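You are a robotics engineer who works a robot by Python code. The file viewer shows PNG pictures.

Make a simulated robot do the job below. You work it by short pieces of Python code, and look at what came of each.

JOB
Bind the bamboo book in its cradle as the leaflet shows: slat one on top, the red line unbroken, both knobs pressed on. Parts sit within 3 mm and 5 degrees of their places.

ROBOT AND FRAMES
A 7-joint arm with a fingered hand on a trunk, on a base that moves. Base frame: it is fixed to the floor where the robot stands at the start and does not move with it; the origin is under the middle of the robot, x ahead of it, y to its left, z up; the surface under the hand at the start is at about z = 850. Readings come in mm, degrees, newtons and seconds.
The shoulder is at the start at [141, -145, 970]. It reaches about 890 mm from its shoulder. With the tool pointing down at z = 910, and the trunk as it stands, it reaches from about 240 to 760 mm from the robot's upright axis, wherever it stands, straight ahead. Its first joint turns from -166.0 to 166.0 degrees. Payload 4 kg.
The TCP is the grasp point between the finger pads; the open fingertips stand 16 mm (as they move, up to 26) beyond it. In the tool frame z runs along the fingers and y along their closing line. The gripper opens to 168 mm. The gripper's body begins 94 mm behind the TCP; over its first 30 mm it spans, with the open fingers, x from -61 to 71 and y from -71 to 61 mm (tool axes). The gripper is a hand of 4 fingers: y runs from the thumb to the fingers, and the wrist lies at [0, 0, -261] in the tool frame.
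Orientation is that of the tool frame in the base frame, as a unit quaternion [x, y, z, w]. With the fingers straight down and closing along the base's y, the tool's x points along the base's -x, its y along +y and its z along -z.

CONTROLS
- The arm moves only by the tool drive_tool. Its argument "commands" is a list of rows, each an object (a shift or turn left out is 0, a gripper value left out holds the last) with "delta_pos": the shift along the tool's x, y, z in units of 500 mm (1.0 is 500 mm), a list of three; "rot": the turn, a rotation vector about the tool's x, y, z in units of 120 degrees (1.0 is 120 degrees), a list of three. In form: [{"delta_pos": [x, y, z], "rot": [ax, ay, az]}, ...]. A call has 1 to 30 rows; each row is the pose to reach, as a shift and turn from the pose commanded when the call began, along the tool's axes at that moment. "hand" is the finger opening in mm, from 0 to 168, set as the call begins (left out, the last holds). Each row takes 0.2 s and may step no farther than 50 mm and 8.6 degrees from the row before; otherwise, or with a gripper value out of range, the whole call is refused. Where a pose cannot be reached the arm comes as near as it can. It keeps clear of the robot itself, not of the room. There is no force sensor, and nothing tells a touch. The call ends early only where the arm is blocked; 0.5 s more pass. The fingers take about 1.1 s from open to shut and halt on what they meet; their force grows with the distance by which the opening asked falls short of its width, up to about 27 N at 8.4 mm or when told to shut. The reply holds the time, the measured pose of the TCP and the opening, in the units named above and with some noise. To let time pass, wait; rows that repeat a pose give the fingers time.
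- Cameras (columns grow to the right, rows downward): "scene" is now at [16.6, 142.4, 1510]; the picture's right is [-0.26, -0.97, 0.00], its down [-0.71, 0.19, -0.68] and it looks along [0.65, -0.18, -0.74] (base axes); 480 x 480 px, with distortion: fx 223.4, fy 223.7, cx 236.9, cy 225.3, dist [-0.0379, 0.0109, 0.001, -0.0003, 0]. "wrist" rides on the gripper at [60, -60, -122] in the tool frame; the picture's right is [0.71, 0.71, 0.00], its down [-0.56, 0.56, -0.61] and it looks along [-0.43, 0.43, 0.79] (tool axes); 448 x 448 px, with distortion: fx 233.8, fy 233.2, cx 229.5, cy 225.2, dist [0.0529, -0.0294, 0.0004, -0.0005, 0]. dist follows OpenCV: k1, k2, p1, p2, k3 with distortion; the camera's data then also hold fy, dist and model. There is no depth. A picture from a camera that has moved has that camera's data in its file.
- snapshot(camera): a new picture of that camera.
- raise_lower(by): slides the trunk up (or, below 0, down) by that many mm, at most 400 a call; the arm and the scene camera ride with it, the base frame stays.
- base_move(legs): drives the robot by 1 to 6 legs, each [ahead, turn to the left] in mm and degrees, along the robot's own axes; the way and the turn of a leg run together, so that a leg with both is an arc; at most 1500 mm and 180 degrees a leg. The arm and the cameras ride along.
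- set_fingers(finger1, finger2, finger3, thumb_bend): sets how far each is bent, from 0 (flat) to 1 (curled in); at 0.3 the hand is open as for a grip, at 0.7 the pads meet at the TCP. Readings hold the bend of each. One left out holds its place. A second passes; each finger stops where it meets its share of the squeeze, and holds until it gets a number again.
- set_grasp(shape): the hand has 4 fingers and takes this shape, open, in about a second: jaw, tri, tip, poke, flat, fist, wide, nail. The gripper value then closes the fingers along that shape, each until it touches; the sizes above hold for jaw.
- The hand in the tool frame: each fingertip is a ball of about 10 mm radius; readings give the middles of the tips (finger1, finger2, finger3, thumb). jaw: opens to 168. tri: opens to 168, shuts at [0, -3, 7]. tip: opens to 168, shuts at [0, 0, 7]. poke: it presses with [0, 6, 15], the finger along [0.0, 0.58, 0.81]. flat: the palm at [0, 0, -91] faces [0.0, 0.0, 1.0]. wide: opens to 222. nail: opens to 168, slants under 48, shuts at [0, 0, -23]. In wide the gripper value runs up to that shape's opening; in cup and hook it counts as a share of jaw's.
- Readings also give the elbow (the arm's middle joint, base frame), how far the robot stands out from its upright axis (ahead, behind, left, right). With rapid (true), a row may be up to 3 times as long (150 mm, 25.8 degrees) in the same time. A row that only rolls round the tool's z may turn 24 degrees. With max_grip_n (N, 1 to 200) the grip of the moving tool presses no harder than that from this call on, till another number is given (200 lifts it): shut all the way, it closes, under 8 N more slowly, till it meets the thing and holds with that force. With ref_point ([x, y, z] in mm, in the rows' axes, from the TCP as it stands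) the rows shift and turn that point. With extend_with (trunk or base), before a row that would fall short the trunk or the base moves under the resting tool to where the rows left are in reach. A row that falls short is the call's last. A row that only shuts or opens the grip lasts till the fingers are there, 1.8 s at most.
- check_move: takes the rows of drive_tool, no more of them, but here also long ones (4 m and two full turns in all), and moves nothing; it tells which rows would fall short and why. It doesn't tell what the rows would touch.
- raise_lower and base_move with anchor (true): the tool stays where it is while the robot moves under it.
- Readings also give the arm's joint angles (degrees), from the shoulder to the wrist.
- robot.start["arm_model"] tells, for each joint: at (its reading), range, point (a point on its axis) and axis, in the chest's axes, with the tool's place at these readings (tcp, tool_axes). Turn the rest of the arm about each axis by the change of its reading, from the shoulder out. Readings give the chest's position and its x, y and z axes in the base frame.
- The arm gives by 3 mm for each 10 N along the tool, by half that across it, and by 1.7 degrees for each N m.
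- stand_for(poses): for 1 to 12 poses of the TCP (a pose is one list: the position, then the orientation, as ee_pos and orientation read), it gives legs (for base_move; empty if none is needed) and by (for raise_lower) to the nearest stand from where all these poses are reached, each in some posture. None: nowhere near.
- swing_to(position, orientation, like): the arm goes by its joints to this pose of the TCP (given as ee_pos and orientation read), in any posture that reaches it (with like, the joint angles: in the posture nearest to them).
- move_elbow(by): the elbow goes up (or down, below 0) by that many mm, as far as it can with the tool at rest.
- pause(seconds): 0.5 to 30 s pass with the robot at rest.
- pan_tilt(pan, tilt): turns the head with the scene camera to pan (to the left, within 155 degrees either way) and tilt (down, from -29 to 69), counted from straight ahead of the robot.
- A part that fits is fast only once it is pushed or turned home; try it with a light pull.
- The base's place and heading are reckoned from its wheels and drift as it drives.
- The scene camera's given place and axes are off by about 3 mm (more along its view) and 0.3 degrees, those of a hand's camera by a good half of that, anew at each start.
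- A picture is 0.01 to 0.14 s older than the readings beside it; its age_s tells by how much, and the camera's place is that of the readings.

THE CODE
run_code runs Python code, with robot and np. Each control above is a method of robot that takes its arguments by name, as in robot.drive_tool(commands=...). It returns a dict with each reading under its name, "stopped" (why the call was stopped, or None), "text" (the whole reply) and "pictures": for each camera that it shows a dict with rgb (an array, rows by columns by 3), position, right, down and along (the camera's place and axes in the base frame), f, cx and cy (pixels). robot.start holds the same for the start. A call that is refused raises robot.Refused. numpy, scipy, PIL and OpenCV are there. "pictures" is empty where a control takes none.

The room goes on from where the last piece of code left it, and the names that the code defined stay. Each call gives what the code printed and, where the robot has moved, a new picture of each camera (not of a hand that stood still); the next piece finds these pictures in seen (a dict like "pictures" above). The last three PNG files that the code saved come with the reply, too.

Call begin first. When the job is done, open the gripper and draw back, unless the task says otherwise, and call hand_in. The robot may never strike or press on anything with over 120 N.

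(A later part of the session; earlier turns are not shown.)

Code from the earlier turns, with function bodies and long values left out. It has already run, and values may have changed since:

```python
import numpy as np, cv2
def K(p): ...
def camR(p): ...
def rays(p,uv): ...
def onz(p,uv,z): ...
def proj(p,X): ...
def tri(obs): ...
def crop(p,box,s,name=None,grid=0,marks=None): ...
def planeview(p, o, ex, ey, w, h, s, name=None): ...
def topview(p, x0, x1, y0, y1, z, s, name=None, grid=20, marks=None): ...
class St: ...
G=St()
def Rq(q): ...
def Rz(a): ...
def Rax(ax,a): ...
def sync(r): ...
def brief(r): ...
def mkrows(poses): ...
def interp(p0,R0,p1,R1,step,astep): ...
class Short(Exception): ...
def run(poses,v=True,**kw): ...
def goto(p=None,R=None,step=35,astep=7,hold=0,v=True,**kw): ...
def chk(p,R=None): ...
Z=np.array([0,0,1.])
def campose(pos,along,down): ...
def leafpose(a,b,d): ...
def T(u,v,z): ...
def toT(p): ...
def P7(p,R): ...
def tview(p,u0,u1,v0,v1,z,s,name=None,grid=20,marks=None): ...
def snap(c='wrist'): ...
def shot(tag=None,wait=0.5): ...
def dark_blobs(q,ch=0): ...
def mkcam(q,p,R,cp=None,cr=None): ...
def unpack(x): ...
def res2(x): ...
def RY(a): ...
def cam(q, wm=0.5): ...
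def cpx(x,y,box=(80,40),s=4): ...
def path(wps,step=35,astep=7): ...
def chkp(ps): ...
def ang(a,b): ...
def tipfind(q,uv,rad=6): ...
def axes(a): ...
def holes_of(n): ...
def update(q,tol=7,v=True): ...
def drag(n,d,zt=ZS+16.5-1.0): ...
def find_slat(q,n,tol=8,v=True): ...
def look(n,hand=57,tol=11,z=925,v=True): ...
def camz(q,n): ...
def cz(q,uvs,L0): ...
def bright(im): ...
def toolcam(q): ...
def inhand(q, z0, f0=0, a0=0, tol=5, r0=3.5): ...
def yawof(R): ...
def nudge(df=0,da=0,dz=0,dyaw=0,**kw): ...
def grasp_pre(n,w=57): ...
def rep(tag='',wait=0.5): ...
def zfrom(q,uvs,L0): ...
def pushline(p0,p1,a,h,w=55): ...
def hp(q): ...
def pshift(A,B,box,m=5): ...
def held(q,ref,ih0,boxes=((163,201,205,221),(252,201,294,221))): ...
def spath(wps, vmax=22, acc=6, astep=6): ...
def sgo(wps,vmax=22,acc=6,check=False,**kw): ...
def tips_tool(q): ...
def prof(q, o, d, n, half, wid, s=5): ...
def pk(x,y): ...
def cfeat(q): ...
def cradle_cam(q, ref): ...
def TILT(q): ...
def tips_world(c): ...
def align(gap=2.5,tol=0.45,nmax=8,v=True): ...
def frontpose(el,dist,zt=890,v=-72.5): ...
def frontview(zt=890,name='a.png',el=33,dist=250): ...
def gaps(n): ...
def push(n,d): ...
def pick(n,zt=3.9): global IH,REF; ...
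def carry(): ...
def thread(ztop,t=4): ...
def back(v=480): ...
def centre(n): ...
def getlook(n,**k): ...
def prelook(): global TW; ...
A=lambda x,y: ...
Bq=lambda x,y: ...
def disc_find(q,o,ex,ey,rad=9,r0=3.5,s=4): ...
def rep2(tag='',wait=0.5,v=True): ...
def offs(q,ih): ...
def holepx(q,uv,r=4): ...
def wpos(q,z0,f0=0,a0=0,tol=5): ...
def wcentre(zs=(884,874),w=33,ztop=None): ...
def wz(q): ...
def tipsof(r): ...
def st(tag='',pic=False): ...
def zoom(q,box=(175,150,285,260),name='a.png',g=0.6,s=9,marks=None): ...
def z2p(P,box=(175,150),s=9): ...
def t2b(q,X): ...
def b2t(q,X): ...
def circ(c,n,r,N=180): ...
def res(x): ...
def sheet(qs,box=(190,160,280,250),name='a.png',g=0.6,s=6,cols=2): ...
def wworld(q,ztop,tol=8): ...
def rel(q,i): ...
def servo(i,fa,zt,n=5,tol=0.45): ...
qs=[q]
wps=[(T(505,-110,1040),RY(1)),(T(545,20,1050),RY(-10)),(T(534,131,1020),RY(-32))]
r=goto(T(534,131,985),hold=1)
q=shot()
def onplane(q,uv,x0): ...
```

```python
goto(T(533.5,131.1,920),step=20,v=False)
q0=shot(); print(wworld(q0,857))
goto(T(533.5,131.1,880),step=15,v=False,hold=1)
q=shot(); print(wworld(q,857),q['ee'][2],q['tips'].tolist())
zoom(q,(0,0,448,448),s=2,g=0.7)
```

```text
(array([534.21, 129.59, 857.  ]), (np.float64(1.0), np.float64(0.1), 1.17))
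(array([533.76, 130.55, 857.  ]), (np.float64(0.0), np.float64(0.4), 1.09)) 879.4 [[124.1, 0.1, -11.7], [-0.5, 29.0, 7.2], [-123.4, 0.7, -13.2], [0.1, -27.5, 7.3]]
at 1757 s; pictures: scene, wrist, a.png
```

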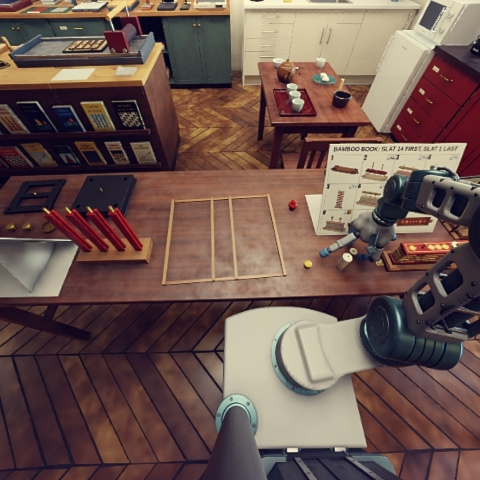

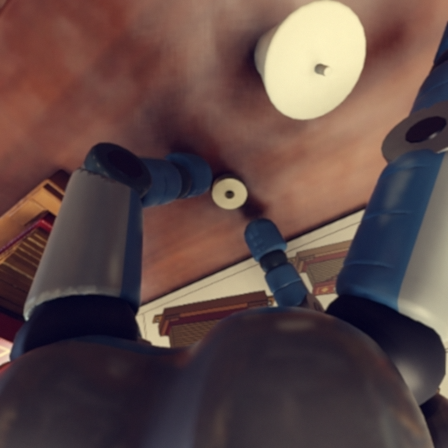

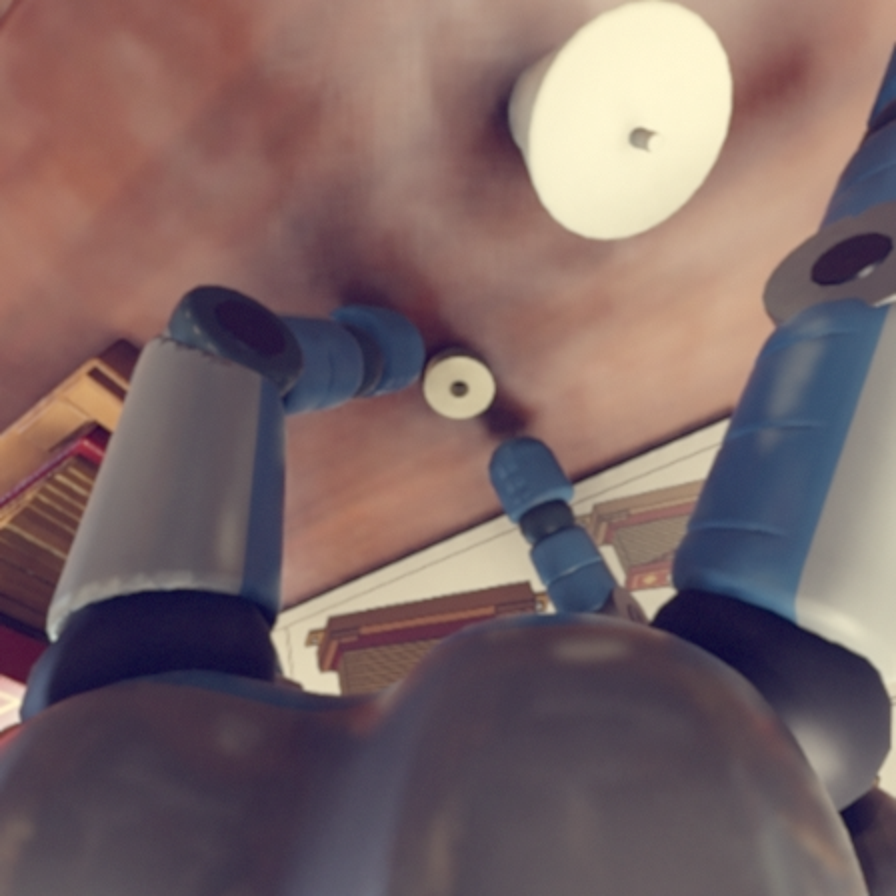

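```python
nudge(da=0.3,dz=-9); q=st()
for i in range(5):
    nudge(dz=-2); q=st()
    if q['ee'][2]-G.p[2]>2.2 and G.p[2]<867: break
zc=q['ee'][2]
nudge(dz=zc-1.4-G.p[2]); q=st()
qs=[]
for h in (28,24,20,16):
    goto(hand=h,hold=5,v=False,max_grip_n=8); q=st('h=%d'%h); qs.append(q)
sheet(qs,(184,160,274,250))
```

```text
cmd z 871.0 ee z 871.6 w 37.1 f2 [-0.5 29.   7.2] th [  0.1 -27.5   7.3] washer [1.3 0.6]
 cmd z 869.0 ee z 869.4 w 37.1 f2 [-0.5 29.   7.2] th [  0.1 -27.5   7.3] washer [ 1.8 -0.2]
 cmd z 867.0 ee z 867.3 w 37.1 f2 [ 0.2 28.   7.8] th [  0.1 -27.5   7.3] washer [ 0.7 -0.3]
 cmd z 865.0 ee z 867.6 w 38.1 f2 [ 0.2 28.   7.8] th [ -0.1 -28.1   6.2] washer [ 0.8 -0.7]
 cmd z 866.2 ee z 867.8 w 37.8 f2 [ 0.  29.3  6.4] th [ -0.4 -27.4   6.8] washer [ 0.8 -0.7]
h=28 cmd z 866.2 ee z 867.7 w 29.6 f2 [ 0.1 21.6  5.9] th [  0.  -22.2   5.9] washer [2.1 0.1]
h=24 cmd z 866.2 ee z 867.2 w 27.4 f2 [ 0.2 17.4  3.7] th [ -0.1 -21.    5. ] washer [ 1.5 -0.8]
h=20 cmd z 866.2 ee z 867.2 w 27.3 f2 [ 0.2 17.4  3.7] th [ -0.1 -21.    5. ] washer [ 1.5 -0.8]
h=16 cmd z 866.2 ee z 867.3 w 25.8 f2 [ 0.2 17.4  3.7] th [  0.6 -18.9   5.2] washer [ 1.6 -0.7]
at 1771 s; pictures: scene, wrist, a.png
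```

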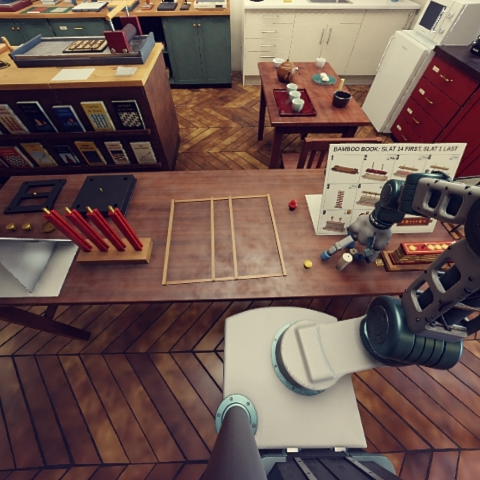

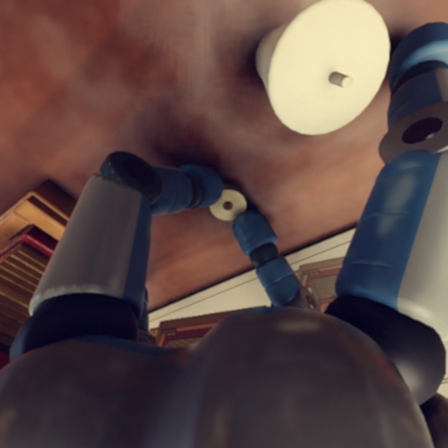

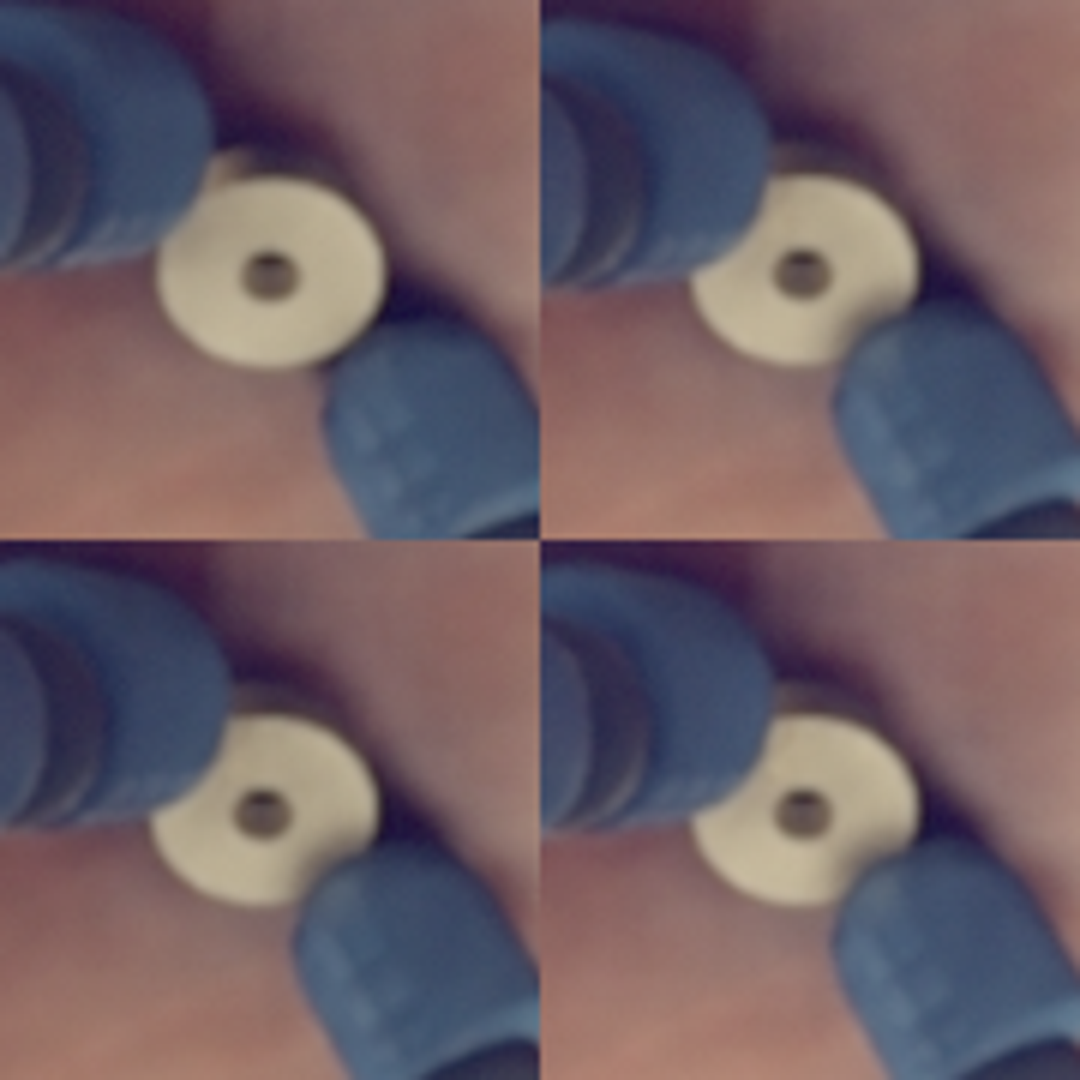

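```python
qs=[]
for dz in (3,3,4,4,5,6):
    nudge(dz=dz); q=st(); qs.append(q)
sheet(qs,(194,165,264,235),s=5,cols=3)
```

```text
cmd z 869.2 ee z 868.9 w 21.7 f2 [ 0.1 13.4  4.1] th [  0.  -16.6   5.3] washer [ 0.8 -0.4]
 cmd z 872.2 ee z 871.7 w 18.7 f2 [0.2 8.1 1.3] th [ -0.4 -12.1   3.6] washer [ 5.8 -3.9]
 cmd z 876.2 ee z 876.0 w 15.5 f2 [-0.6 16.7  6.7] th [ -0.5 -17.1   6.8] washer [2.7 1.2]
 cmd z 880.2 ee z 878.4 w 15.5 f2 [-0.6 16.7  6.7] th [ -0.5 -17.1   6.8] washer [1.6 1.2]
 cmd z 885.2 ee z 884.4 w 15.5 f2 [-0.6 16.7  6.7] th [ -0.5 -17.1   6.8] washer [2.6 0.5]
 cmd z 891.2 ee z 890.2 w 15.5 f2 [-0.6 16.7  6.7] th [ -0.5 -17.1   6.8] washer [-1.6 -7.1]
at 1778 s; pictures: scene, wrist, a.png
```

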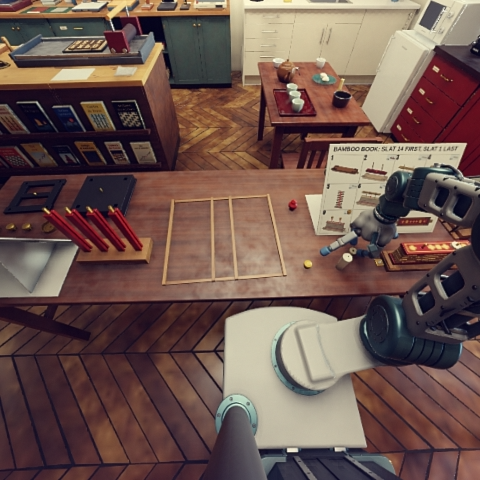

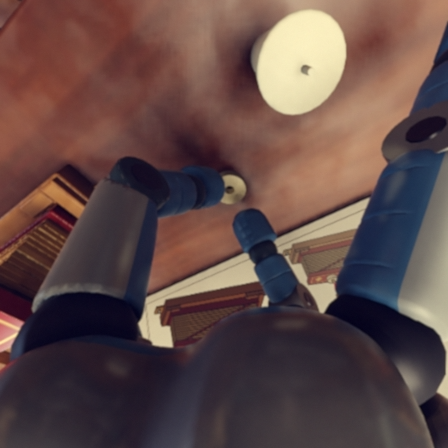

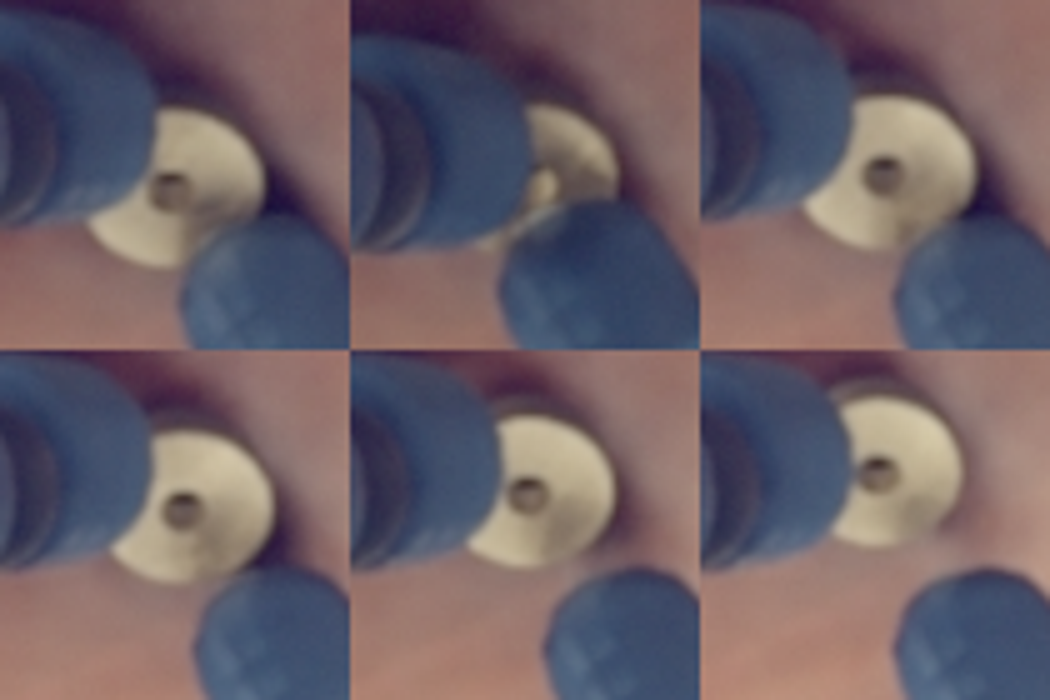

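```python
def seat(w=38):
    goto(hand=w,hold=5,v=False,max_grip_n=8)
    goto(np.array([G.p[0],G.p[1],876.]),v=False,hold=1)
    for k in range(3):
        q=shot(); zt=q['ee'][2]-857; fa=wpos(q,zt,tol=10)[0]; print('off',np.round(fa,1))
        if np.abs(fa).max()<0.6: break
        nudge(df=fa[0],da=fa[1],hold=1)
    nudge(dz=-7)
    for i in range(5):
        nudge(dz=-2); q=shot()
        if q['ee'][2]-G.p[2]>2.2 and G.p[2]<867: break
    return q['ee'][2]
zc=seat(); q=st()
nudge(dz=zc-1.4-G.p[2]); q=st()
qs=[]
for h in (28,22):
    goto(hand=h,hold=5,v=False,max_grip_n=8); q=st('h=%d'%h); qs.append(q)
goto(hold=5,v=False,max_grip_n=3); q=st('3N'); qs.append(q); print(q['tips'].tolist())
nudge(dz=3); q=st(); qs.append(q)
sheet(qs,(194,165,264,235),s=7,cols=2)
```

```text
off [3.3 0.7]
off [-0.3  0. ]
 cmd z 865.0 ee z 867.8 w 37.1 f2 [-0.3 27.5  6.7] th [  0.3 -29.    6.5] washer [-1.  -0.7]
 cmd z 866.3 ee z 867.5 w 38.6 f2 [ 0.  27.4  7.5] th [  0.4 -28.7   6.1] washer [-0.8 -0.4]
h=28 cmd z 866.3 ee z 866.8 w 26.9 f2 [ 0.1 20.7  5.6] th [  0.4 -20.4   6.1] washer [0.6 1. ]
h=22 cmd z 866.3 ee z 866.2 w 25.0 f2 [ 0.3 18.3  5.4] th [ -0.7 -18.5   5.6] washer [0.2 0.7]
3N cmd z 866.3 ee z 866.5 w 24.2 f2 [ 0.3 18.3  5.4] th [ -0.7 -18.5   5.6] washer [0.4 0.9]
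[[113.9, 0.2, -4.4], [0.3, 18.3, 5.4], [-110.9, 0.1, -2.8], [-0.7, -18.5, 5.6]]
 cmd z 869.3 ee z 870.0 w 23.4 f2 [ 0.  17.   4.7] th [  0.5 -18.1   5.4] washer [2.  1.2]
at 1794 s; pictures: scene, wrist, a.png
```

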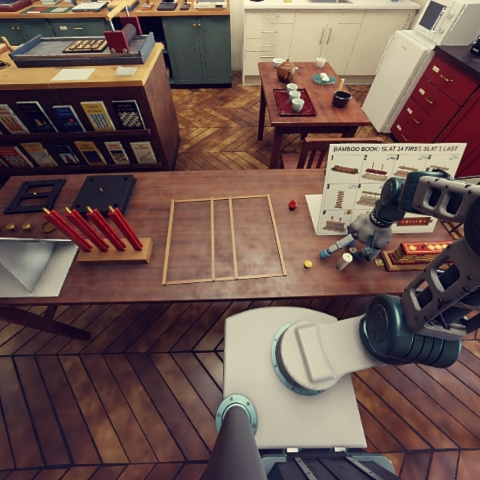

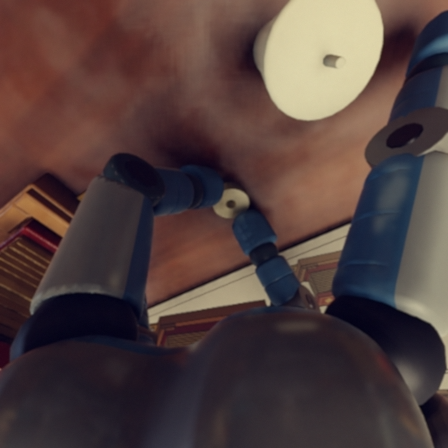

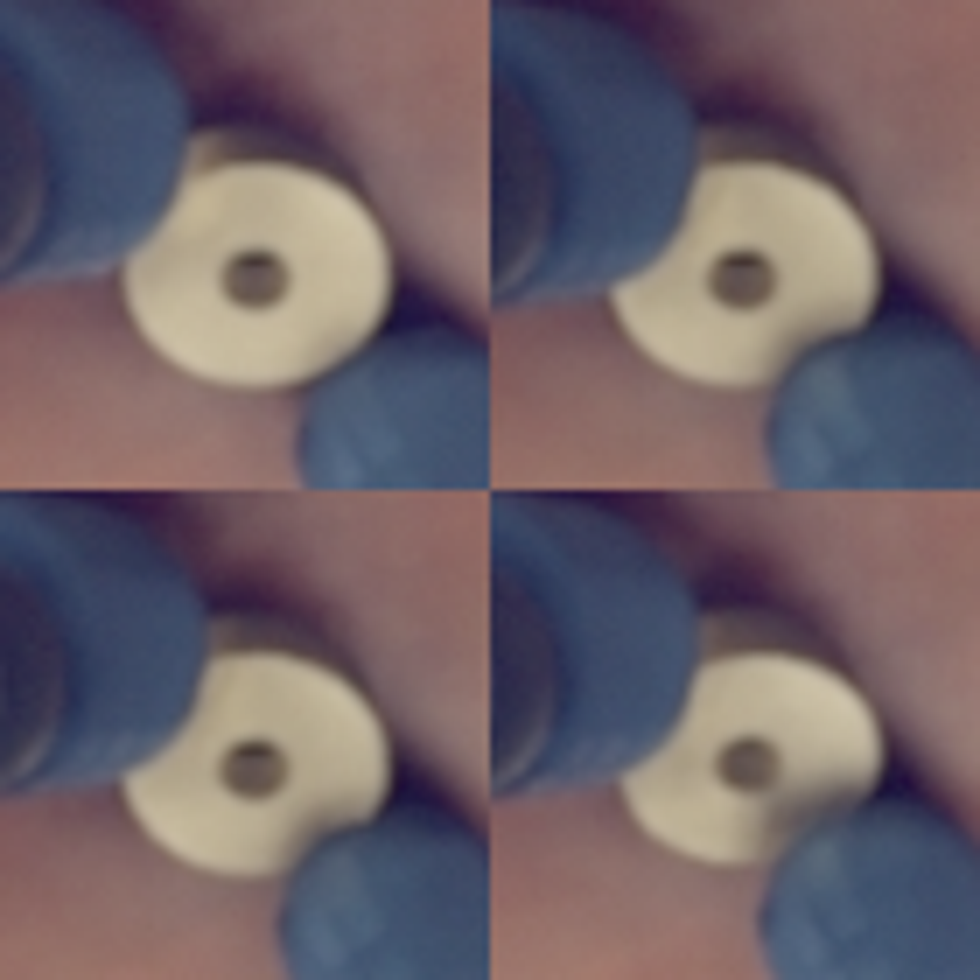

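```python
qs=[]
for dz in (3,4,6,10):
    nudge(dz=dz); q=st(); qs.append(q)
sheet(qs,(194,165,264,235),s=7,cols=2)
```

```text
cmd z 872.3 ee z 872.1 w 21.9 f2 [ 0.1 19.9  7.2] th [  0.2 -20.4   6.8] washer [0.4 1. ]
 cmd z 876.3 ee z 877.5 w 21.9 f2 [ 0.1 19.9  7.2] th [  0.2 -20.4   6.8] washer [1.3 1.2]
 cmd z 882.3 ee z 881.5 w 21.9 f2 [ 0.1 19.9  7.2] th [  0.2 -20.4   6.8] washer [0.3 1.3]
 cmd z 892.3 ee z 891.9 w 21.9 f2 [ 0.1 19.9  7.2] th [  0.2 -20.4   6.8] washer [0.1 1.4]
at 1798 s; pictures: scene, wrist, a.png
```

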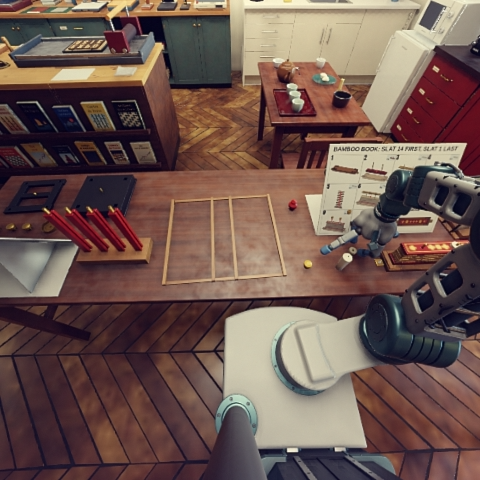

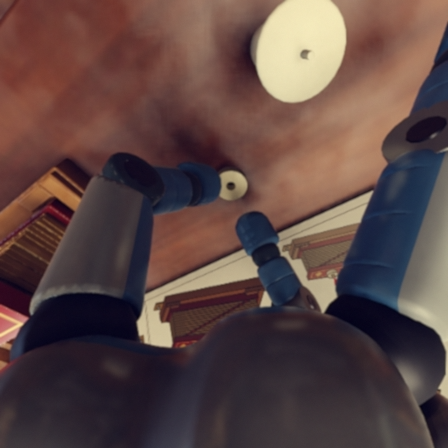

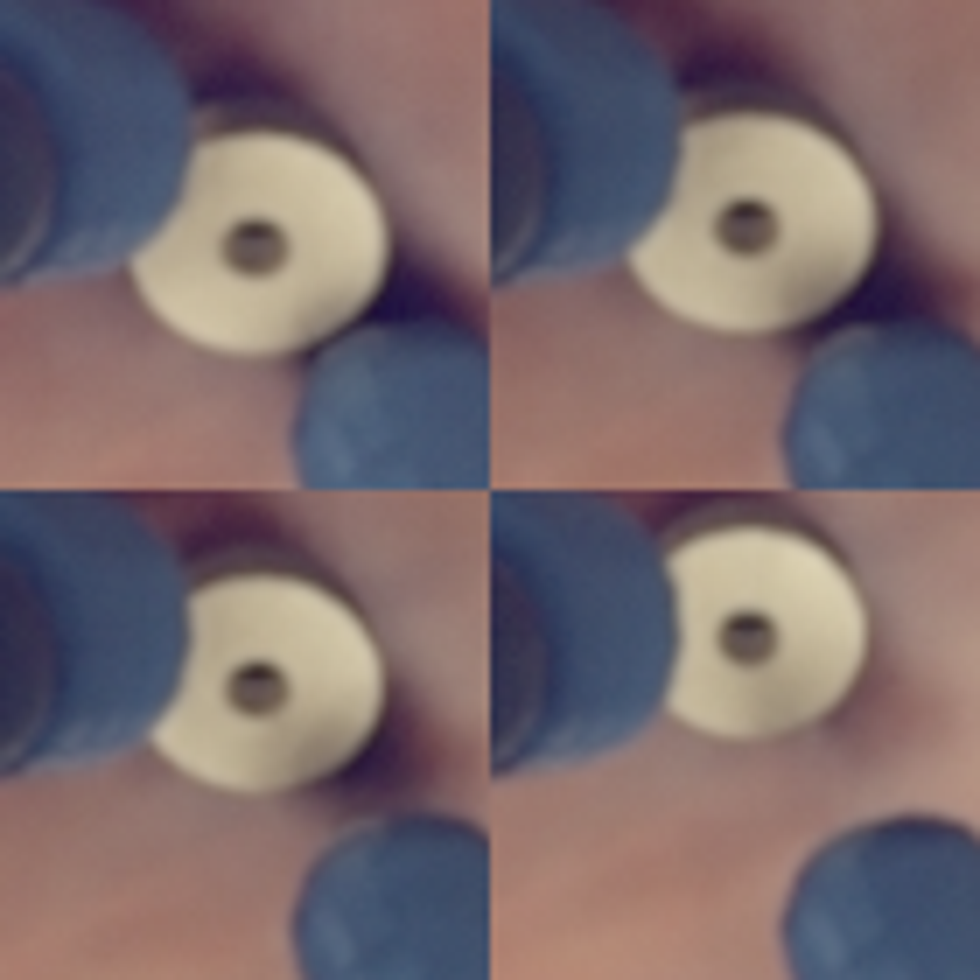

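```python
zc=seat(); q=st()
nudge(dz=zc-1.4-G.p[2]); q=st()
qs=[]
for h in (28,24,16):
    goto(hand=h,hold=5,v=False,max_grip_n=8); q=st('h=%d'%h)
qs.append(q)
for k in range(3):
    nudge(dz=1.5,hold=2); q=st(); qs.append(q); print('   sep %.1f'%(q['tips'][1][1]-q['tips'][3][1]), q['tips'][0][0])
    if q['tips'][1][1]-q['tips'][3][1]<27: break
sheet(qs,(194,165,264,235),s=7,cols=2)
```

```text
off [0.6 1.5]
off [0.3 0.2]
 cmd z 865.0 ee z 867.2 w 38.6 f2 [ 0.1 27.9  6.3] th [  0.3 -28.9   6.1] washer [-0.6 -0.1]
 cmd z 866.1 ee z 867.4 w 38.9 f2 [ 0.2 29.2  6. ] th [  0.6 -27.5   7.2] washer [-0.4  0.1]
h=28 cmd z 866.1 ee z 868.7 w 28.1 f2 [ 0.2 24.4  6.7] th [ -0.2 -24.1   7.4] washer [1.1 1. ]
h=24 cmd z 866.1 ee z 865.7 w 24.8 f2 [ 0.4 19.3  6.1] th [ -0.3 -18.5   4.5] washer [-0.   0.7]
h=16 cmd z 866.1 ee z 865.7 w 22.8 f2 [ 0.  18.   4.8] th [ -0.1 -17.9   6.6] washer [-0.   0.8]
 cmd z 867.6 ee z 866.2 w 22.6 f2 [ 0.  18.   4.8] th [ -0.1 -17.9   6.6] washer [0.1 0.8]
   sep 35.9 108.4
 cmd z 869.1 ee z 869.5 w 19.0 f2 [ 0.3 13.3  4.2] th [  0.1 -15.9   5. ] washer [0.6 0.9]
   sep 29.2 108.4
 cmd z 870.6 ee z 872.0 w 16.7 f2 [-0.6 12.5  4.3] th [ -0.4 -14.2   5.1] washer [-6.7 -3. ]
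   sep 26.7 112.8
at 1817 s; pictures: scene, wrist, a.png
```

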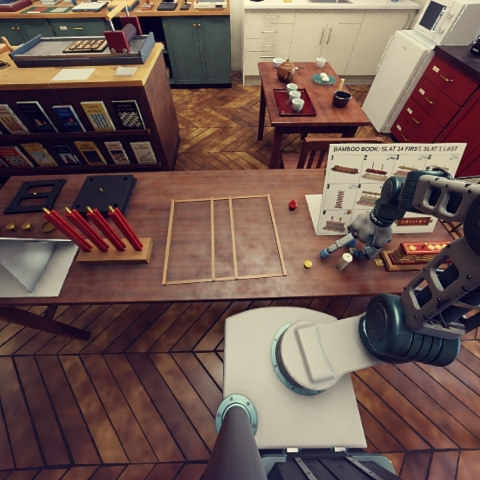

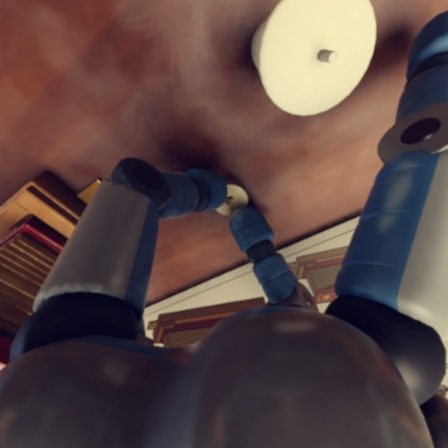

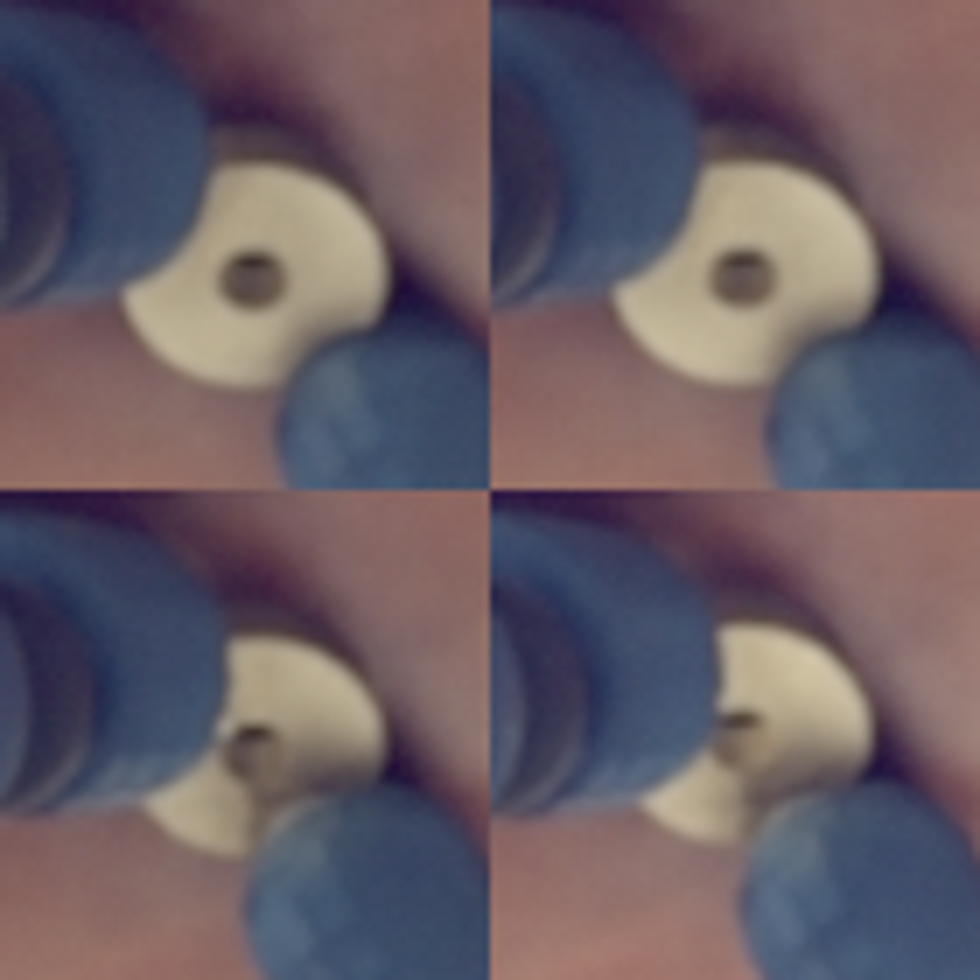

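```python
def st2(tag=''):
    q=shot(); t=q['tips']
    print(tag,'cmd %.1f ee %.1f w %.1f sep %.1f'%(G.p[2],q['ee'][2],q['w'],t[1][1]-t[3][1]),'f2',t[1],'th',t[3],'idle',t[0][0],t[2][0])
    return q
qs=[]
nudge(dz=-1.5,hold=2); qs.append(st2())
goto(hand=12,hold=5,v=False); qs.append(st2('h12'))
goto(hand=8,hold=5,v=False); qs.append(st2('h8'))
sheet(qs,(194,165,264,235),s=7,cols=2)
```

```text
cmd 869.1 ee 870.8 w 17.6 sep 33.9 f2 [ 0.2 17.   5.8] th [ -0.4 -16.9   6.1] idle 123.8 -124.6
h12 cmd 869.1 ee 871.5 w 14.3 sep 21.1 f2 [ 0.4 10.6  3.6] th [  0.5 -10.5   4.7] idle 99.6 -97.5
h8 cmd 869.1 ee 871.4 w 14.1 sep 21.1 f2 [ 0.4 10.6  3.6] th [  0.5 -10.5   4.7] idle 97.3 -97.5
at 1823 s; pictures: scene, wrist, a.png
```

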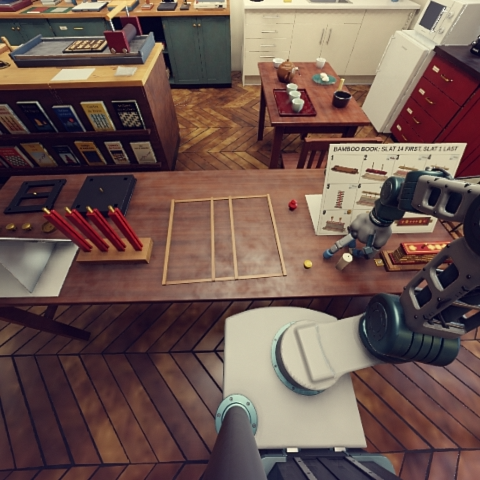

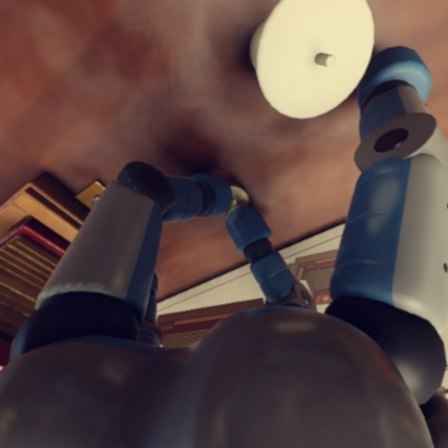

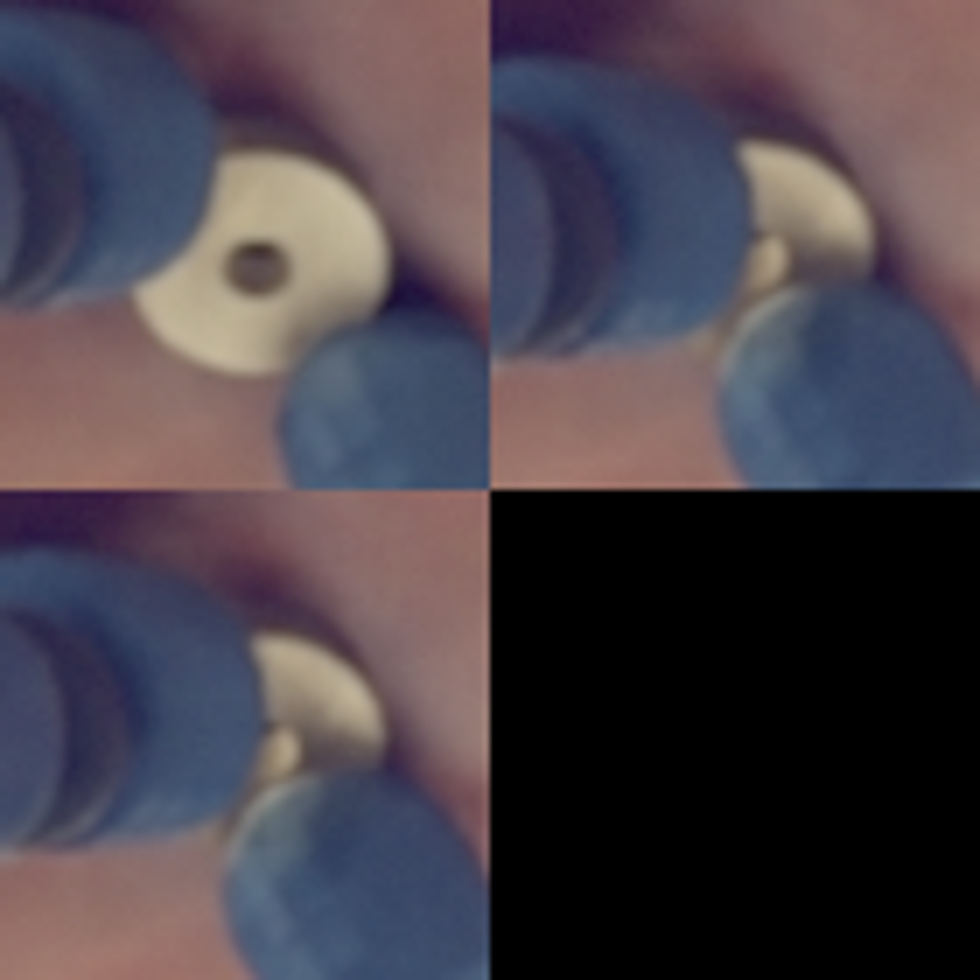

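```python
qs=[]
for dz in (3,3,4,8):
    nudge(dz=dz); qs.append(st2())
sheet(qs,(194,165,264,235),s=7,cols=2)
```

```text
cmd 872.1 ee 871.8 w 14.0 sep 21.1 f2 [ 0.4 10.6  3.6] th [  0.5 -10.5   4.7] idle 97.3 -97.5
 cmd 875.1 ee 875.3 w 14.0 sep 21.1 f2 [ 0.4 10.6  3.6] th [  0.5 -10.5   4.7] idle 97.3 -97.5
 cmd 879.1 ee 879.5 w 14.0 sep 21.1 f2 [ 0.4 10.6  3.6] th [  0.5 -10.5   4.7] idle 97.3 -97.5
 cmd 887.1 ee 886.6 w 13.9 sep 21.1 f2 [ 0.4 10.6  3.6] th [  0.5 -10.5   4.7] idle 97.3 -97.5
at 1828 s; pictures: scene, wrist, a.png
```

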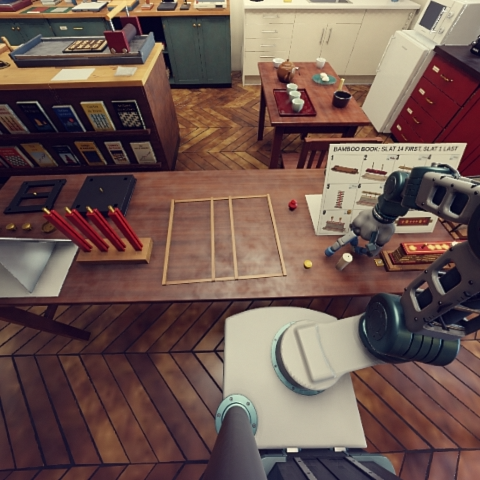

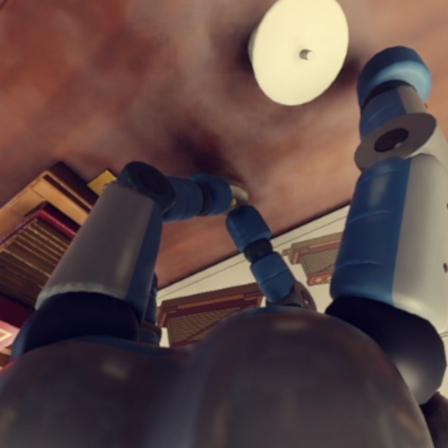

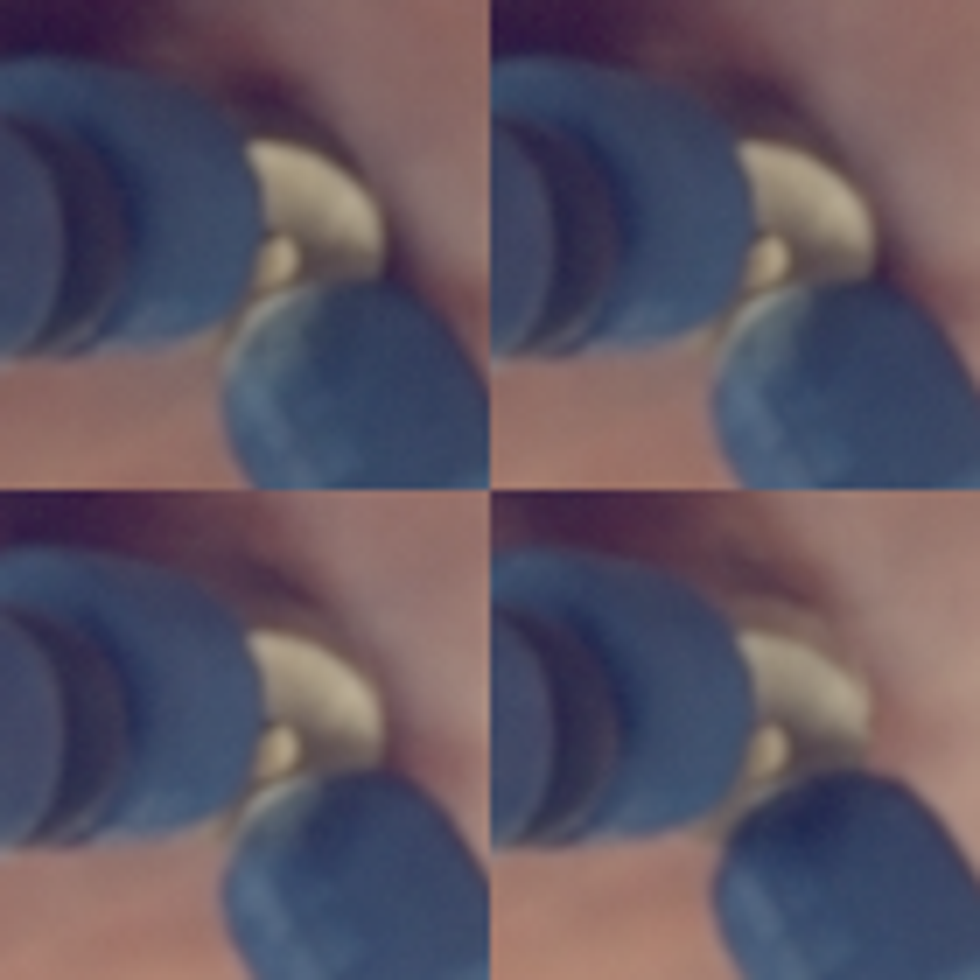

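```python
p0=toT(G.p)
r=sgo([(T(p0[0],p0[1],950),G.R)],vmax=7,acc=2)
q=st2(); qs=[q]
r=sgo([(T(545,250,950),RY(-32)),(T(575,365,950),RY(-20)),(T(580,378,935),RY(15)),(T(580,378,905),RY(51))],vmax=10,acc=2)
print(r['stopped'],r['joint angles'],r['chest position'])
goto(T(580,378,892),v=False,hold=1)
q=st2(); qs.append(q)
mk=[]
for x in (-50,-35,25,40,55):
    for y in (-5,5):
        X=t2b(q,[x,y,0])[0]; X[2]=861.6
        mk.append((*np.ravel(proj(q,X)),'lime'))
zoom(q,(160,120,300,260),s=7,marks=mk)
```

```text
cmd 950.0 ee 949.6 w 13.9 sep 21.1 f2 [ 0.4 10.6  3.6] th [  0.5 -10.5   4.7] idle 97.3 -97.5
None [52.8, -84.8, 1.8, 126.8, -0.1, 51.6, -64.3] [260.3, 302.4, 1053.1]
 cmd 892.0 ee 891.2 w 13.9 sep 20.7 f2 [-0.1 10.2  3.8] th [  0.5 -10.5   4.7] idle 97.3 -97.5
at 1841 s; pictures: scene, wrist, a.png
```

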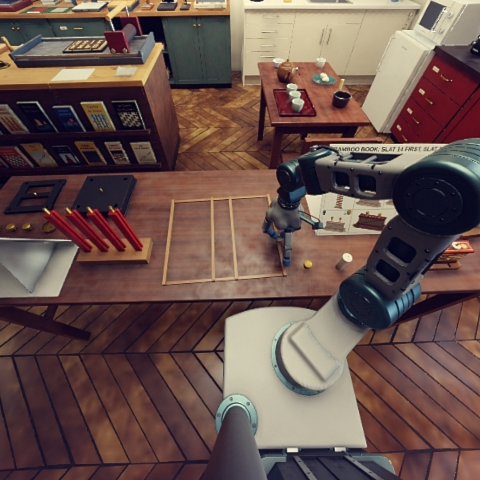

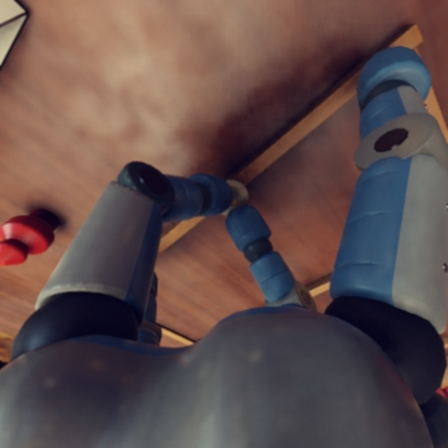

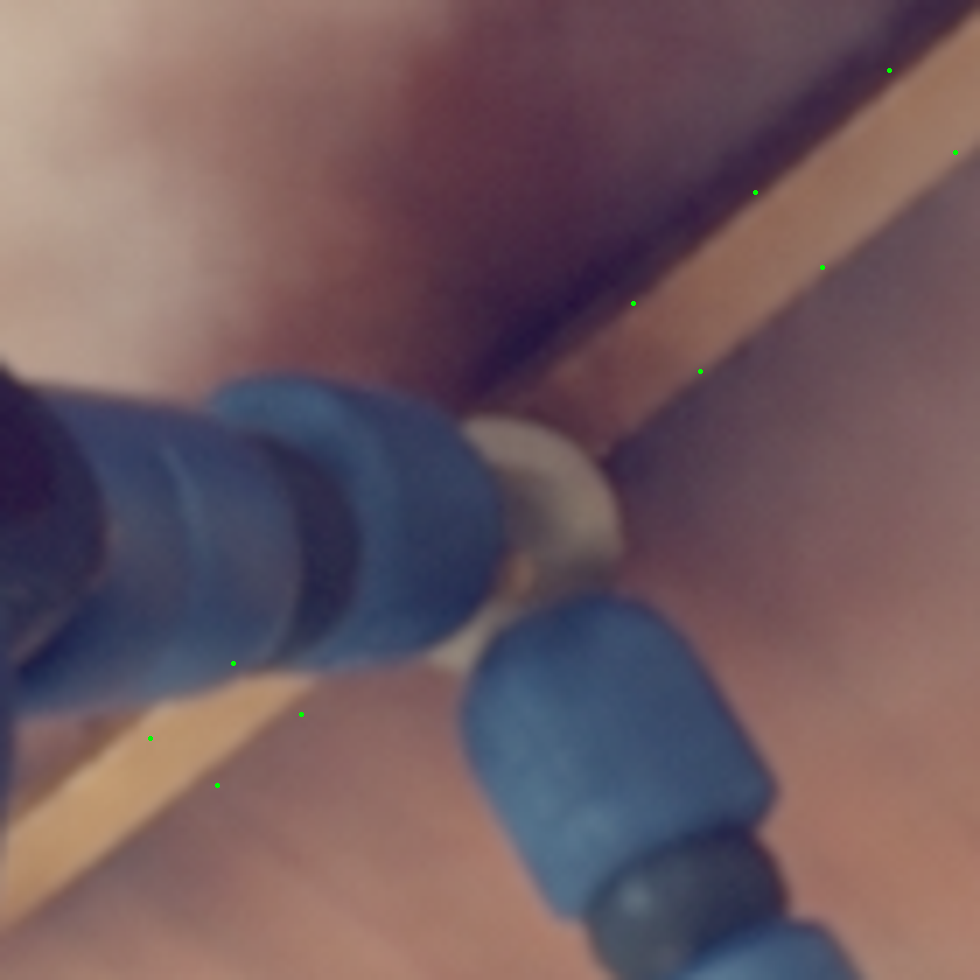

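```python
goto(G.p+G.R@np.array([0,-0.7,0])-Z*8,v=False,hold=1); q=st2()
for k in range(5):
    nudge(dz=-1.7); q=st2()
    if q['ee'][2]-G.p[2]>1.5 and G.p[2]<882: break
zc=q['ee'][2]; nudge(dz=zc-0.8-G.p[2]); qs=[st2()]
for h in (17,21,25,29,37):
    goto(hand=h,hold=4,v=False); q=st2('h=%d'%h); qs.append(q)
sheet(qs,(190,160,280,250),s=4,cols=3)
print(wworld(q,868.3))
```

```text
cmd 884.0 ee 883.7 w 13.9 sep 20.7 f2 [-0.1 10.2  3.8] th [  0.5 -10.5   4.7] idle 97.3 -97.5
 cmd 882.3 ee 881.4 w 13.9 sep 20.7 f2 [-0.1 10.2  3.8] th [  0.5 -10.5   4.7] idle 97.3 -97.5
 cmd 880.6 ee 881.0 w 14.0 sep 20.5 f2 [-0.1 10.   3.1] th [  0.5 -10.5   4.7] idle 97.3 -97.5
 cmd 878.9 ee 881.0 w 14.3 sep 20.5 f2 [-0.1 10.   3.1] th [  0.5 -10.5   4.7] idle 97.3 -97.5
 cmd 880.2 ee 881.0 w 14.2 sep 20.5 f2 [-0.1 10.   3.1] th [  0.5 -10.5   4.7] idle 97.3 -97.5
h=17 cmd 880.2 ee 880.1 w 18.0 sep 36.7 f2 [ 0.3 18.1  6.5] th [  0.3 -18.6   7.8] idle 124.1 -123.9
h=21 cmd 880.2 ee 880.0 w 21.6 sep 39.6 f2 [-0.2 19.8  6. ] th [  0.7 -19.8   7. ] idle 124.1 -123.9
h=25 cmd 880.2 ee 880.0 w 25.4 sep 45.1 f2 [ 0.4 22.2  6.9] th [ -0.4 -22.9   6.7] idle 124.1 -123.9
h=29 cmd 880.2 ee 880.0 w 28.9 sep 49.0 f2 [-0.8 24.5  6.7] th [ -0.4 -24.5   7.1] idle 124.1 -123.9
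h=37 cmd 880.2 ee 880.0 w 36.4 sep 55.6 f2 [-0.2 28.   7.5] th [ -0.4 -27.6   7.2] idle 124.1 -123.9
(array([578.56, 378.93, 868.3 ]), (np.float64(-0.1), np.float64(0.9), 1.45))
at 1854 s; pictures: scene, wrist, a.png
```

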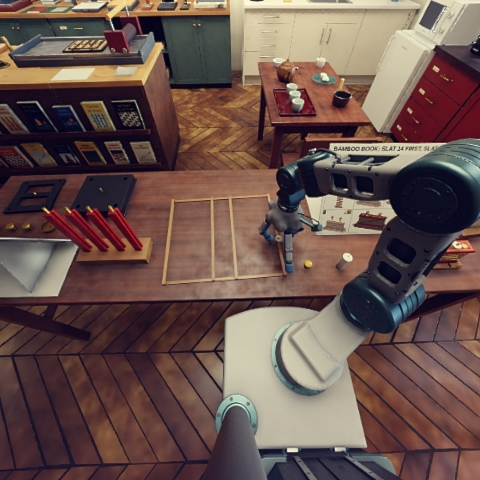

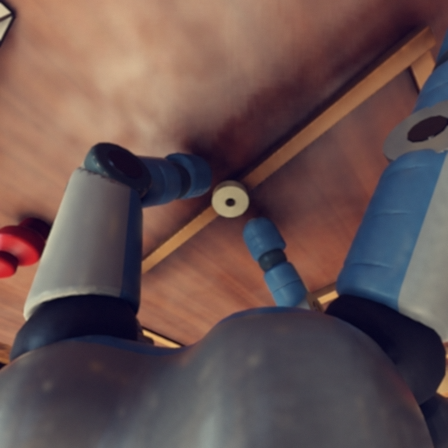

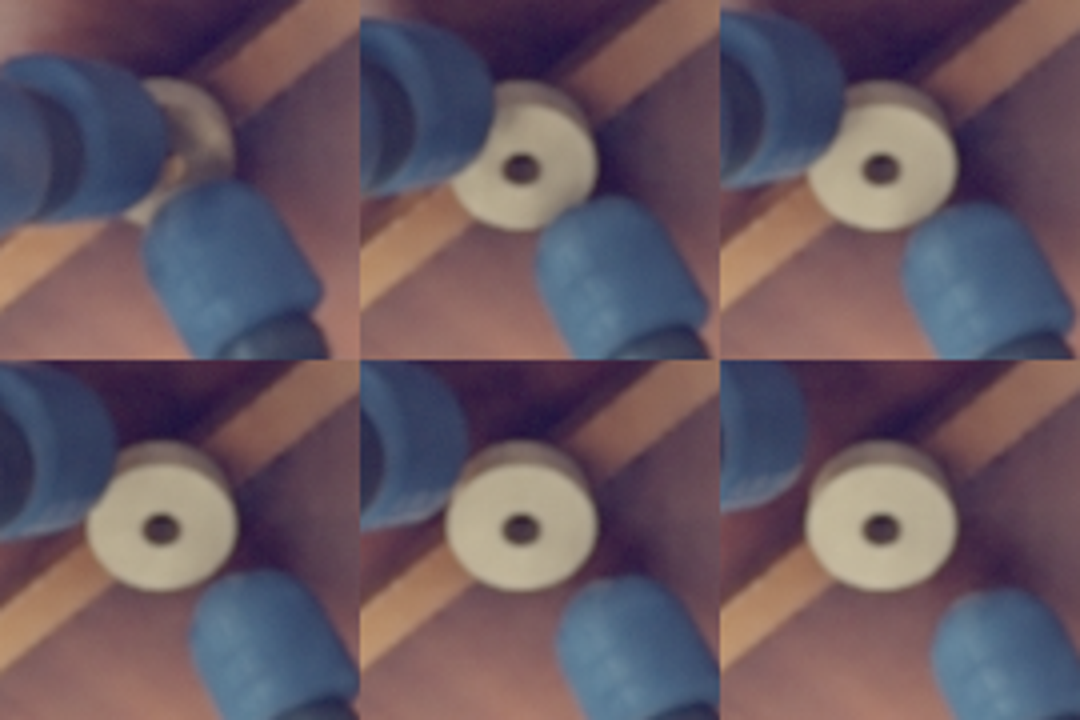

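```python
Wp,_=wworld(q,868.3)
nudge(dz=25)
robot.set_grasp(shape='jaw'); goto(hand=40,hold=4,v=False)
goto(T(Wp[0],Wp[1],900),RY(6),v=False)
goto(T(Wp[0],Wp[1],886),v=False,hold=1)
q=shot(); _,(f,a,sc)=wworld(q,868.3); print(f,a,sc)
nudge(df=f,da=a,dz=-13.3,hold=1); q=shot(); _,(f,a,sc)=wworld(q,868.3); print(f,a,sc,q['ee'][2]); qs=[q]
if max(abs(f),abs(a))>0.9:
    nudge(df=f,da=a,hold=1); q=shot(); print(wworld(q,868.3))
for h in (28,22,0):
    goto(hand=h,hold=6,v=False,max_grip_n=5); q=shot(); print(h,wworld(q,868.3), q['ee'][2],q['w'])
qs.append(q); print(q['tips'].tolist())
for dz in (4,20):
    nudge(dz=dz); q=shot(); qs.append(q); print(q['ee'][2],wpos(q,5)[0],q['w'])
sheet(qs,(184,160,274,250))
```

```text
0.7 -1.3 1.59
-0.2 -0.0 1.46 871.7
28 (array([579.73, 376.77, 868.3 ]), (np.float64(-0.2), np.float64(-0.0), 1.45)) 871.7 28.8
22 (array([580.7 , 375.94, 868.3 ]), (np.float64(0.7), np.float64(-1.0), 1.35)) 871.7 25.3
0 (array([580.26, 376.12, 868.3 ]), (np.float64(0.3), np.float64(-0.7), 1.27)) 871.7 24.6
[[19.2, -0.6, 5.4], [-0.3, 18.8, 4.6], [-18.9, 0.0, 5.3], [-0.8, -21.0, 5.8]]
874.9 [ 1.46 -0.6 ] 24.2
897.1 [ 2.07 -0.57] 24.2
at 1872 s; pictures: scene, wrist, a.png
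```

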